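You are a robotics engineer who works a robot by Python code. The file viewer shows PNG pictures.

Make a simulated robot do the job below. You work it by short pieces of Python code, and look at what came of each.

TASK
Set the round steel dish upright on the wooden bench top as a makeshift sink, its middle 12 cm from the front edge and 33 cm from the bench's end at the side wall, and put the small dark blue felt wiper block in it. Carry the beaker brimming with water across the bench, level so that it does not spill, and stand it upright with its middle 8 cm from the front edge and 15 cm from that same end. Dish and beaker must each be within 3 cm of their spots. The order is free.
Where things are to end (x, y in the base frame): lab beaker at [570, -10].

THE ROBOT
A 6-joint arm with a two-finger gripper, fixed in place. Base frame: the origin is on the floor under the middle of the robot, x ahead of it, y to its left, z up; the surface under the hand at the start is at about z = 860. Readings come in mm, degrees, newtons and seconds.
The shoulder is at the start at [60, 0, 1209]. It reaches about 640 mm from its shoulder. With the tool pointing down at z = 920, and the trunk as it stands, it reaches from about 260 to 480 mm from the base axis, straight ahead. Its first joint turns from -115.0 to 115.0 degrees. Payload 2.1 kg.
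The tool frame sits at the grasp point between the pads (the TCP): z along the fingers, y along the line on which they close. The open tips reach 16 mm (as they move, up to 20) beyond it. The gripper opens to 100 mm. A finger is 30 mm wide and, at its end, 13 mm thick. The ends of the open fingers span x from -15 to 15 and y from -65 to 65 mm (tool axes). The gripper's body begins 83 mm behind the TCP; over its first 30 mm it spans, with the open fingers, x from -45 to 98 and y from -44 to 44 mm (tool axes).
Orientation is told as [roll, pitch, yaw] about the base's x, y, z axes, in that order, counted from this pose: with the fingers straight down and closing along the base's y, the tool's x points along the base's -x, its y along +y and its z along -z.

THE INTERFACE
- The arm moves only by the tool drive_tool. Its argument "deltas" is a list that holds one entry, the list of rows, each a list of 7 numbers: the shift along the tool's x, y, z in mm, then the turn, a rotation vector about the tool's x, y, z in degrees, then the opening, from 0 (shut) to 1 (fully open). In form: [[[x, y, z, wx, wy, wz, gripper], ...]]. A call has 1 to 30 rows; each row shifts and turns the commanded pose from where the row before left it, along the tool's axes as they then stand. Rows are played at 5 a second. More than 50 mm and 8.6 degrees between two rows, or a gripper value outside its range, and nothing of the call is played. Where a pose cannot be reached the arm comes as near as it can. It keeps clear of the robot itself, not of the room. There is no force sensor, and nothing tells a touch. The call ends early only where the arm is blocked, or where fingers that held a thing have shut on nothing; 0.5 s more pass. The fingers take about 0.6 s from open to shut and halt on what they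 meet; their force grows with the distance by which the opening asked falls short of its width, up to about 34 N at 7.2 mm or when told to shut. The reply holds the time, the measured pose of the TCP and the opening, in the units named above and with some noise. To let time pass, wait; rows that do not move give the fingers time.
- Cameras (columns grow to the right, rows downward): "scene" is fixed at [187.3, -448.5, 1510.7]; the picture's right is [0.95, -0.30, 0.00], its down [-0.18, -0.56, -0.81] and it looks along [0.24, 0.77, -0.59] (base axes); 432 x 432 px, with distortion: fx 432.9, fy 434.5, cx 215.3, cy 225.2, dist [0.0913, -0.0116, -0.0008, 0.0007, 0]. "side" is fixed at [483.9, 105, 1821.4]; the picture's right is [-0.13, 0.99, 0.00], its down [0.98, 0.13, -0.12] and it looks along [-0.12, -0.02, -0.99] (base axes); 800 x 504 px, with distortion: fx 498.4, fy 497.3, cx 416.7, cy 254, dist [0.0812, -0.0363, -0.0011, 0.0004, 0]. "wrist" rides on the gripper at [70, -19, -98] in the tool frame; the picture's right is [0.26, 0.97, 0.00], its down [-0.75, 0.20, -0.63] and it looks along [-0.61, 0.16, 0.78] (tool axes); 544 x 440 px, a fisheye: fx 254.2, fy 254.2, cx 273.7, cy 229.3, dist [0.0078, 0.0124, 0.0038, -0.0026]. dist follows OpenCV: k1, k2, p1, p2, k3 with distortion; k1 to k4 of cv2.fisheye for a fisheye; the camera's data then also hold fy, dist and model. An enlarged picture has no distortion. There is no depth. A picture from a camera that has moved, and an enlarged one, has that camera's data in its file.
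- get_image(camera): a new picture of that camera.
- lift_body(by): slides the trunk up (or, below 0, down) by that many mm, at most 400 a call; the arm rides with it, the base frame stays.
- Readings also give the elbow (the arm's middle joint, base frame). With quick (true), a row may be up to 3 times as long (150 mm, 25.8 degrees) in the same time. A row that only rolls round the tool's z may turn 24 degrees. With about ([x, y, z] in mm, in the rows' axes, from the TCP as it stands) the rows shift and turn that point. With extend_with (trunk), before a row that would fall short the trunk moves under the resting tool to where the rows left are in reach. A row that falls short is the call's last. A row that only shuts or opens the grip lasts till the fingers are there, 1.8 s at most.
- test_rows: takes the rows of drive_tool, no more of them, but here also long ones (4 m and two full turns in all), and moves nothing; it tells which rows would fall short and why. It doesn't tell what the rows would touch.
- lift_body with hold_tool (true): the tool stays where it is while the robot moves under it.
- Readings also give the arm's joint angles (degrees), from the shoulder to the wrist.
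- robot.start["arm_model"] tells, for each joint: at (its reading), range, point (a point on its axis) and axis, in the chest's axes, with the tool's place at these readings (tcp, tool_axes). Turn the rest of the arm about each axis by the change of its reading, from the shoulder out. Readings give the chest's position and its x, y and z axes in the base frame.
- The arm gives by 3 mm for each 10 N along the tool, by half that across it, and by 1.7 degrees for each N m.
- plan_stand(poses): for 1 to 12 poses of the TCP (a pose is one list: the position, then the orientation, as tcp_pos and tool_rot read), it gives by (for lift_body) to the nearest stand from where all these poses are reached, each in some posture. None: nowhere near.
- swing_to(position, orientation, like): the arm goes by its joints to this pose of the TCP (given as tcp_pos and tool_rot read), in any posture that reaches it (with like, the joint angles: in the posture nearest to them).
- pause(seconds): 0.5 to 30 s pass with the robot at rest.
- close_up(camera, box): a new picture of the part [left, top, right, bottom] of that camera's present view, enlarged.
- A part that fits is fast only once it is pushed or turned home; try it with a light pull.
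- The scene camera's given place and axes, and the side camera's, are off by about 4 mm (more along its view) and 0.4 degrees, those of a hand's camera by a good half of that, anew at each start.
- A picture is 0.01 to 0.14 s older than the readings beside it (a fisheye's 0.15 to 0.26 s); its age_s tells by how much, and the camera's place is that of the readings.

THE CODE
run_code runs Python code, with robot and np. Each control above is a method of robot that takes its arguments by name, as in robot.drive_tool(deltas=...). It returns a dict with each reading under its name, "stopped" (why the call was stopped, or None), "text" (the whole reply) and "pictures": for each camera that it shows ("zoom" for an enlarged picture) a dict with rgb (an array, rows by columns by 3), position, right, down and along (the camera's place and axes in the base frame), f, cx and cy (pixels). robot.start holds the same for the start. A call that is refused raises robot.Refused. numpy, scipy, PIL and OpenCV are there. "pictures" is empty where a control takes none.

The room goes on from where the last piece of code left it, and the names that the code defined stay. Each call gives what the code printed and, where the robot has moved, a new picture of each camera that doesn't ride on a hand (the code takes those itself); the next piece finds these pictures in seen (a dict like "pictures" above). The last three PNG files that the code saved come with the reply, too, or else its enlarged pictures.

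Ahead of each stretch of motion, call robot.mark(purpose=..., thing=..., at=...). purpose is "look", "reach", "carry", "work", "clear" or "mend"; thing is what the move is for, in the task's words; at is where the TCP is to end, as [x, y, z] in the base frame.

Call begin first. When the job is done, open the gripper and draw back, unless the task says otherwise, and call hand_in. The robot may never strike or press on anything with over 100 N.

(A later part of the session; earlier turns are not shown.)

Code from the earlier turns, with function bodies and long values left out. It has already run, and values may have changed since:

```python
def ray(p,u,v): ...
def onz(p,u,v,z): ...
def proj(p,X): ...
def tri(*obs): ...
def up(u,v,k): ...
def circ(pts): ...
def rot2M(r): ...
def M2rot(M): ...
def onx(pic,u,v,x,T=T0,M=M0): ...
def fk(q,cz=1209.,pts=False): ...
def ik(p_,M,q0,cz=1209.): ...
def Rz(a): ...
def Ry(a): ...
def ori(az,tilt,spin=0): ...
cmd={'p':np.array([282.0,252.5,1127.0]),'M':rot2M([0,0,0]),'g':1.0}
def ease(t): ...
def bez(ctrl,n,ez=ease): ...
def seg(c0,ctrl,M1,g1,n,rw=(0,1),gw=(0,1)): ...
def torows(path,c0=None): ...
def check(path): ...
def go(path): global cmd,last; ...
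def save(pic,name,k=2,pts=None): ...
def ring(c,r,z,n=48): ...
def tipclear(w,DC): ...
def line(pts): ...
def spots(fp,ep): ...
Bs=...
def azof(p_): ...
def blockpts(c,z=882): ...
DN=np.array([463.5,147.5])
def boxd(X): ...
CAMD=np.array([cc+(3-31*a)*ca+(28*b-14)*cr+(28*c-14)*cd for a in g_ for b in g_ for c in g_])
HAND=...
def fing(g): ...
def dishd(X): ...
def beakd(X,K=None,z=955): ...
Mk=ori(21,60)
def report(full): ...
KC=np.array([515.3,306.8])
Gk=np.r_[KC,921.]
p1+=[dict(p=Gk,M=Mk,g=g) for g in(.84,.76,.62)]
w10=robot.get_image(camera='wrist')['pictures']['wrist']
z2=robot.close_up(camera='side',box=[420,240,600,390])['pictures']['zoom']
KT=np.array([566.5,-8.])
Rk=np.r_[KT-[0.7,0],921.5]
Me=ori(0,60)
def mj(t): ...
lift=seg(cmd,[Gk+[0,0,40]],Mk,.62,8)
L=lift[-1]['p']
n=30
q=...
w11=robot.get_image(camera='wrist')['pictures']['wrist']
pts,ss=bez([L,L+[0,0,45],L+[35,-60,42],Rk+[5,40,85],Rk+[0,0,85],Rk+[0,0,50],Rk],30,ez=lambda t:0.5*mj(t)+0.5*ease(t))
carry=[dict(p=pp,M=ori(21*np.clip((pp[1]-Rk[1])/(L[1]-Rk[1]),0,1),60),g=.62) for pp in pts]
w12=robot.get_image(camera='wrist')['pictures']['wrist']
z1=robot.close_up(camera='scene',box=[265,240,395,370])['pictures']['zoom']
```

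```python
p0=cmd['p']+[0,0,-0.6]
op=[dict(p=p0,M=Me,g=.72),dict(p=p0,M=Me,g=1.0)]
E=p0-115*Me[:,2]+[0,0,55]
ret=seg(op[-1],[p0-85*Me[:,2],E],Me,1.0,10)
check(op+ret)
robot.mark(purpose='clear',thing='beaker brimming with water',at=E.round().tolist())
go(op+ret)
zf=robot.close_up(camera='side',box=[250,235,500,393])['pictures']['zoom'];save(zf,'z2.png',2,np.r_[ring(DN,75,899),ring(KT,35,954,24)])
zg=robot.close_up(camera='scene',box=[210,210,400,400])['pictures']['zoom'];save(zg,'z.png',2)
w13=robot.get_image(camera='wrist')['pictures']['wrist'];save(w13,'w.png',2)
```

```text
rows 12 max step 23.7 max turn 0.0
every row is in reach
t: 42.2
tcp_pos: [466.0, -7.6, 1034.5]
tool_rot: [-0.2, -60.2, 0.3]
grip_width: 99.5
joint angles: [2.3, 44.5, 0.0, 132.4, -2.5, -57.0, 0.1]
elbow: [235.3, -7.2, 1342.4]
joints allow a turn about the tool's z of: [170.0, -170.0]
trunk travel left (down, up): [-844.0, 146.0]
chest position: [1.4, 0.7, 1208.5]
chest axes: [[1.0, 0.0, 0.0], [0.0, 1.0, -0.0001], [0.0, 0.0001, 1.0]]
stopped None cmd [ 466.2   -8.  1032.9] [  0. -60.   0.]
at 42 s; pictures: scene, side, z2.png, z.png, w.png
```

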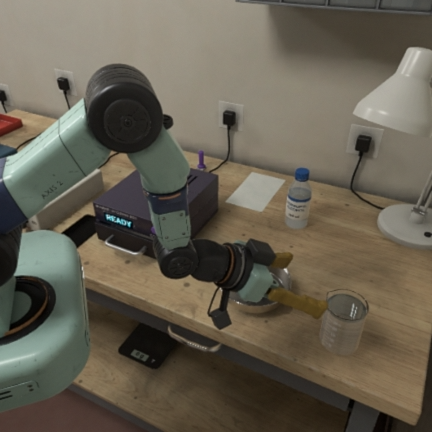

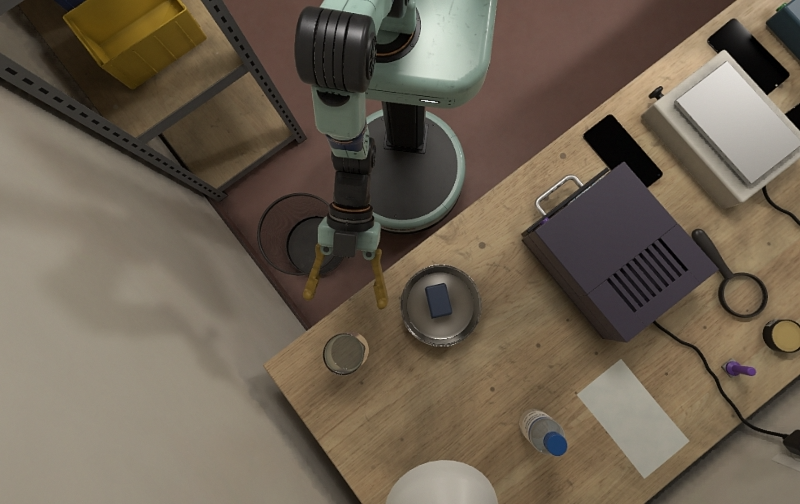

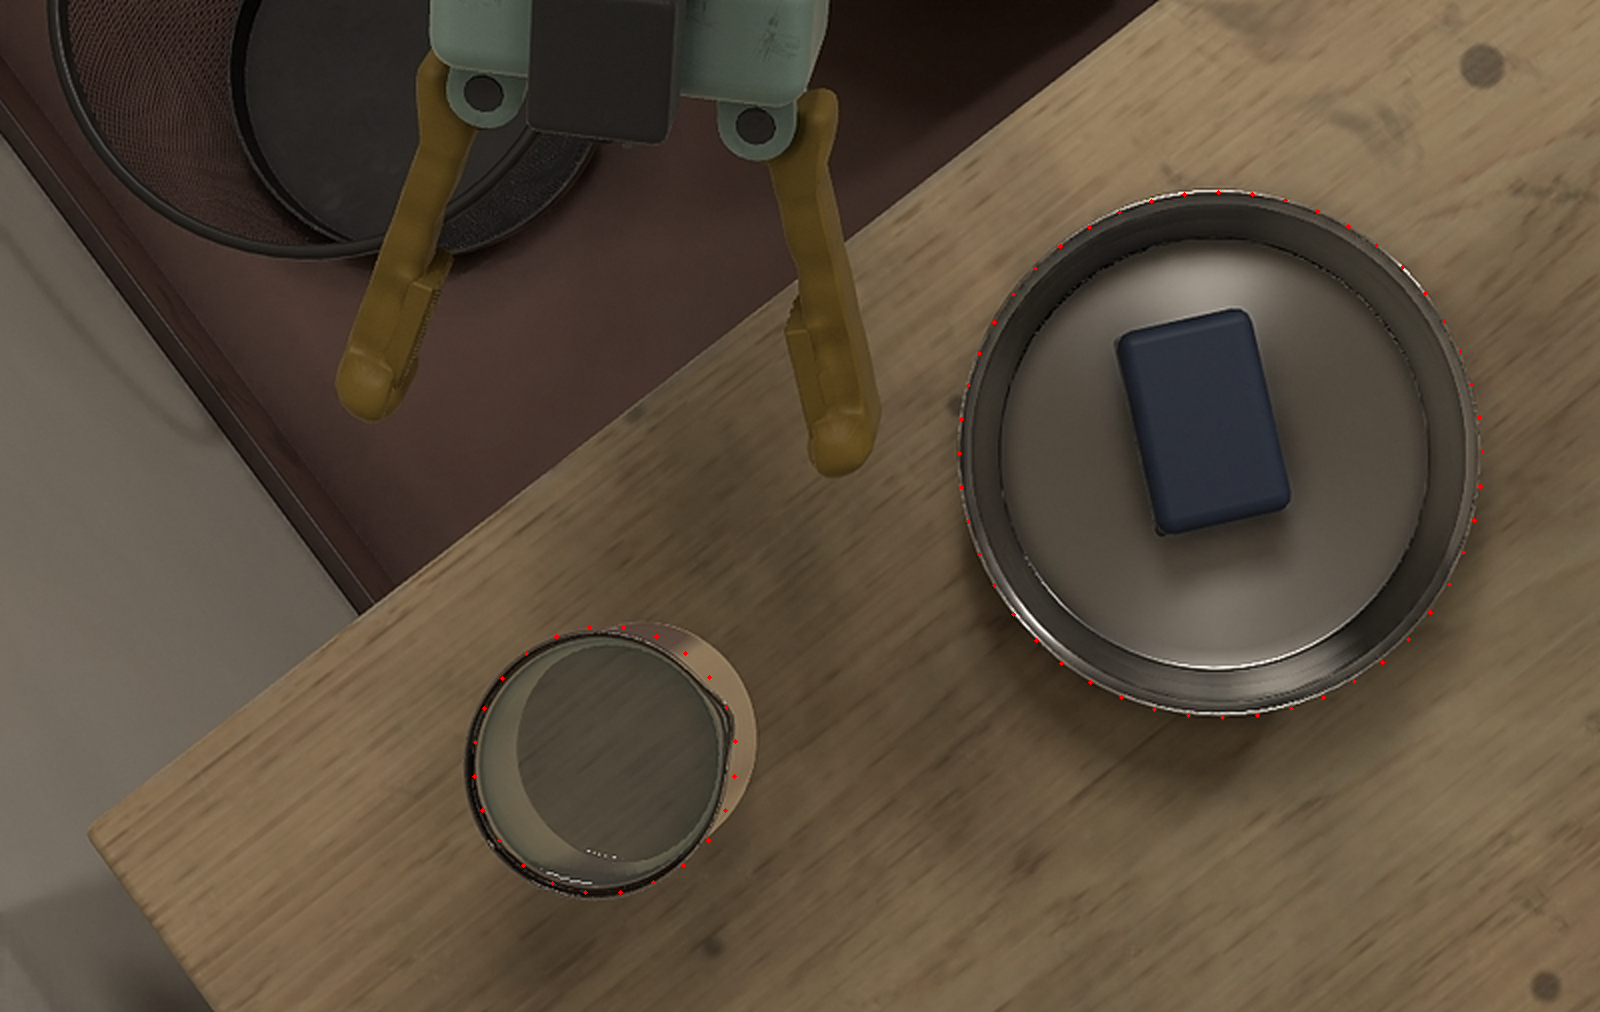

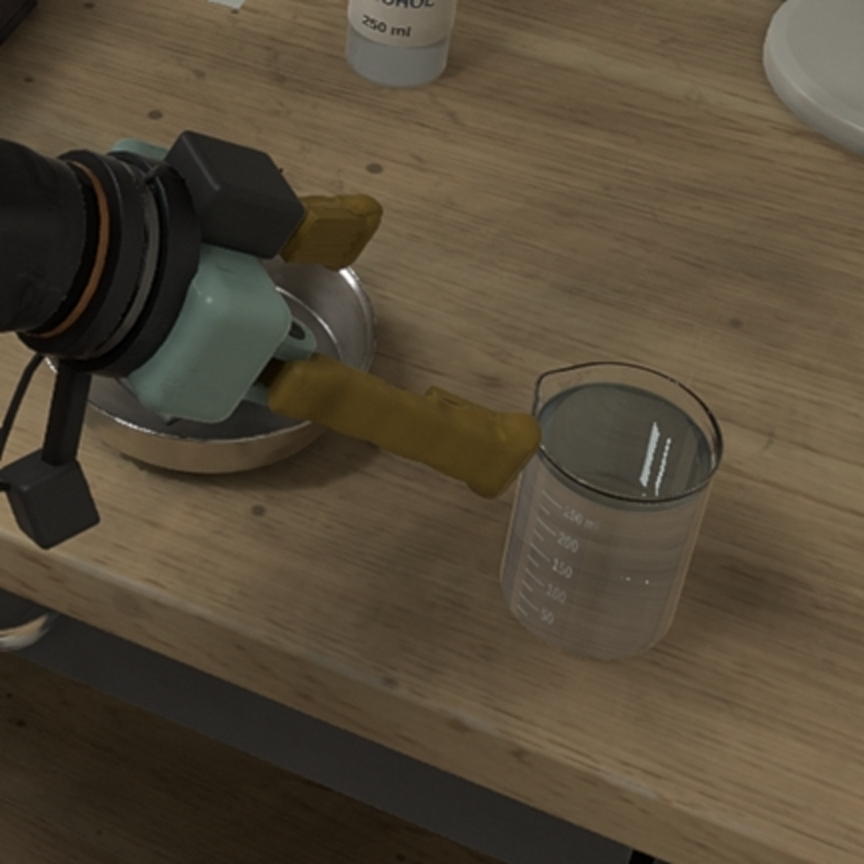

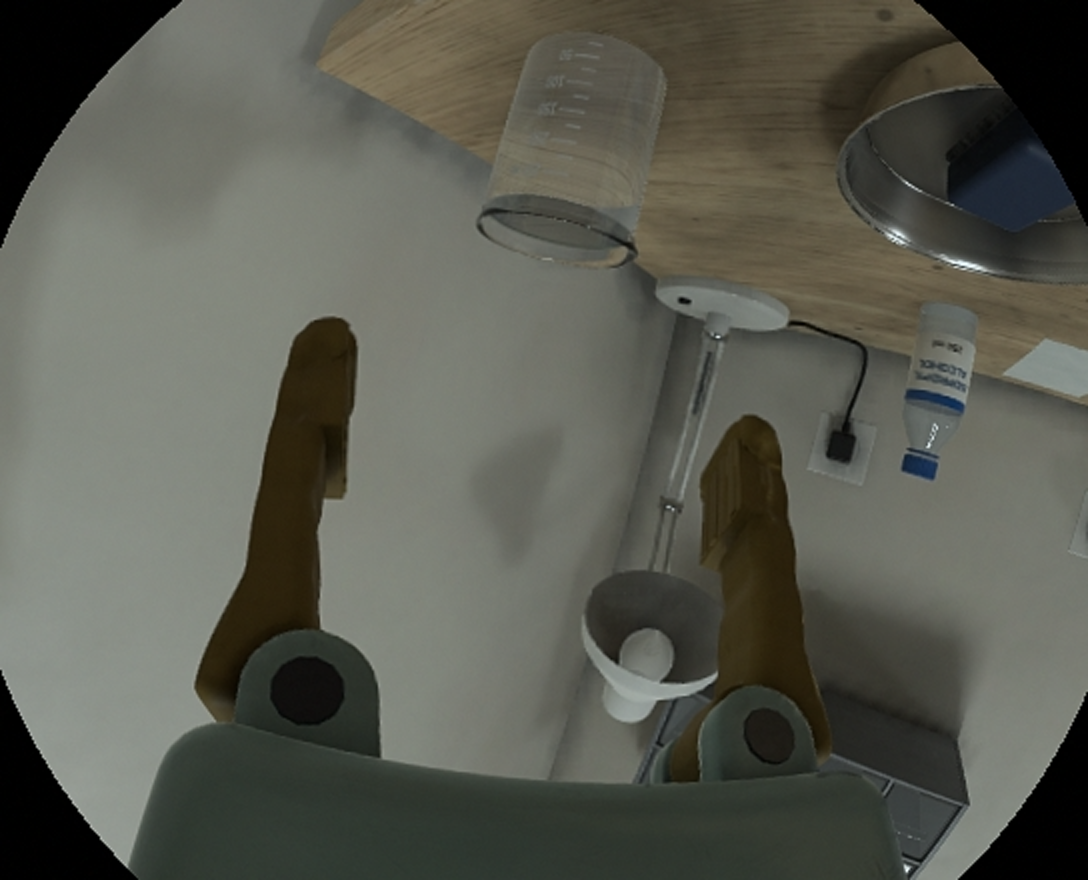

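```python
C,d1,nn=Bs
k=circ([onz(zf,*up(*u,2),954) for u in [(464,764),(597,631),(597,898),(503,670),(503,858),(690,858)]])
d=circ([onz(zf,*up(*u,2),899) for u in [(958,452),(1219,188),(1481,452),(1219,717)]])
for n_,c in(('beaker',k),('dish',d)): print(n_,c,'from front',round((c[0]-C)@nn,1),'from end',round((c[0]-C)@d1,1))
z=robot.close_up(camera='scene',box=[80,160,240,320])
z=robot.close_up(camera='side',box=[400,250,700,480])
```

```text
beaker (array([568. ,  -9.9]), np.float64(35.2), np.float64(0.4)) from front 79.2 from end 144.8
dish (array([462.9, 147.2]), np.float64(75.3), np.float64(0.2)) from front 117.3 from end 329.9
at 42 s; pictures: 088_zoom.png, 089_zoom.png
```

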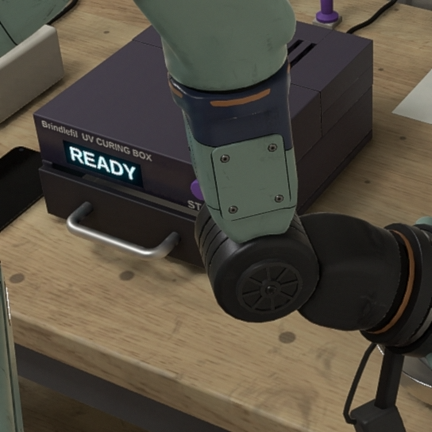

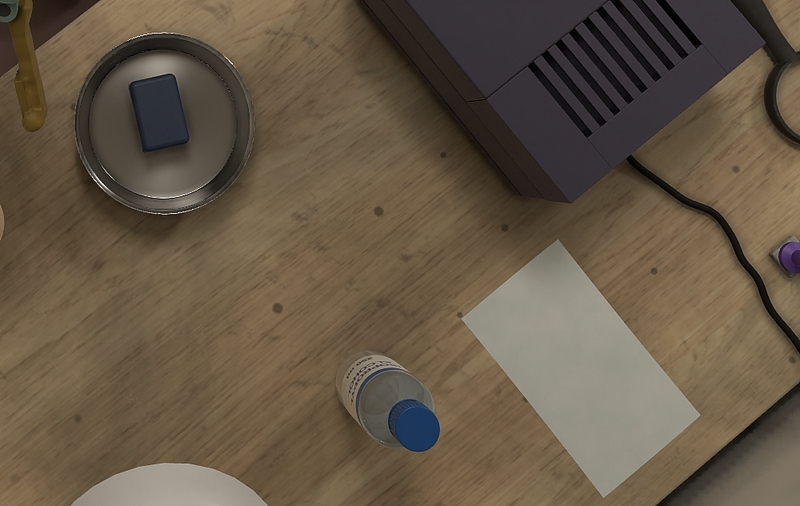

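Request:
hand_in()

```text
Handed in.
```

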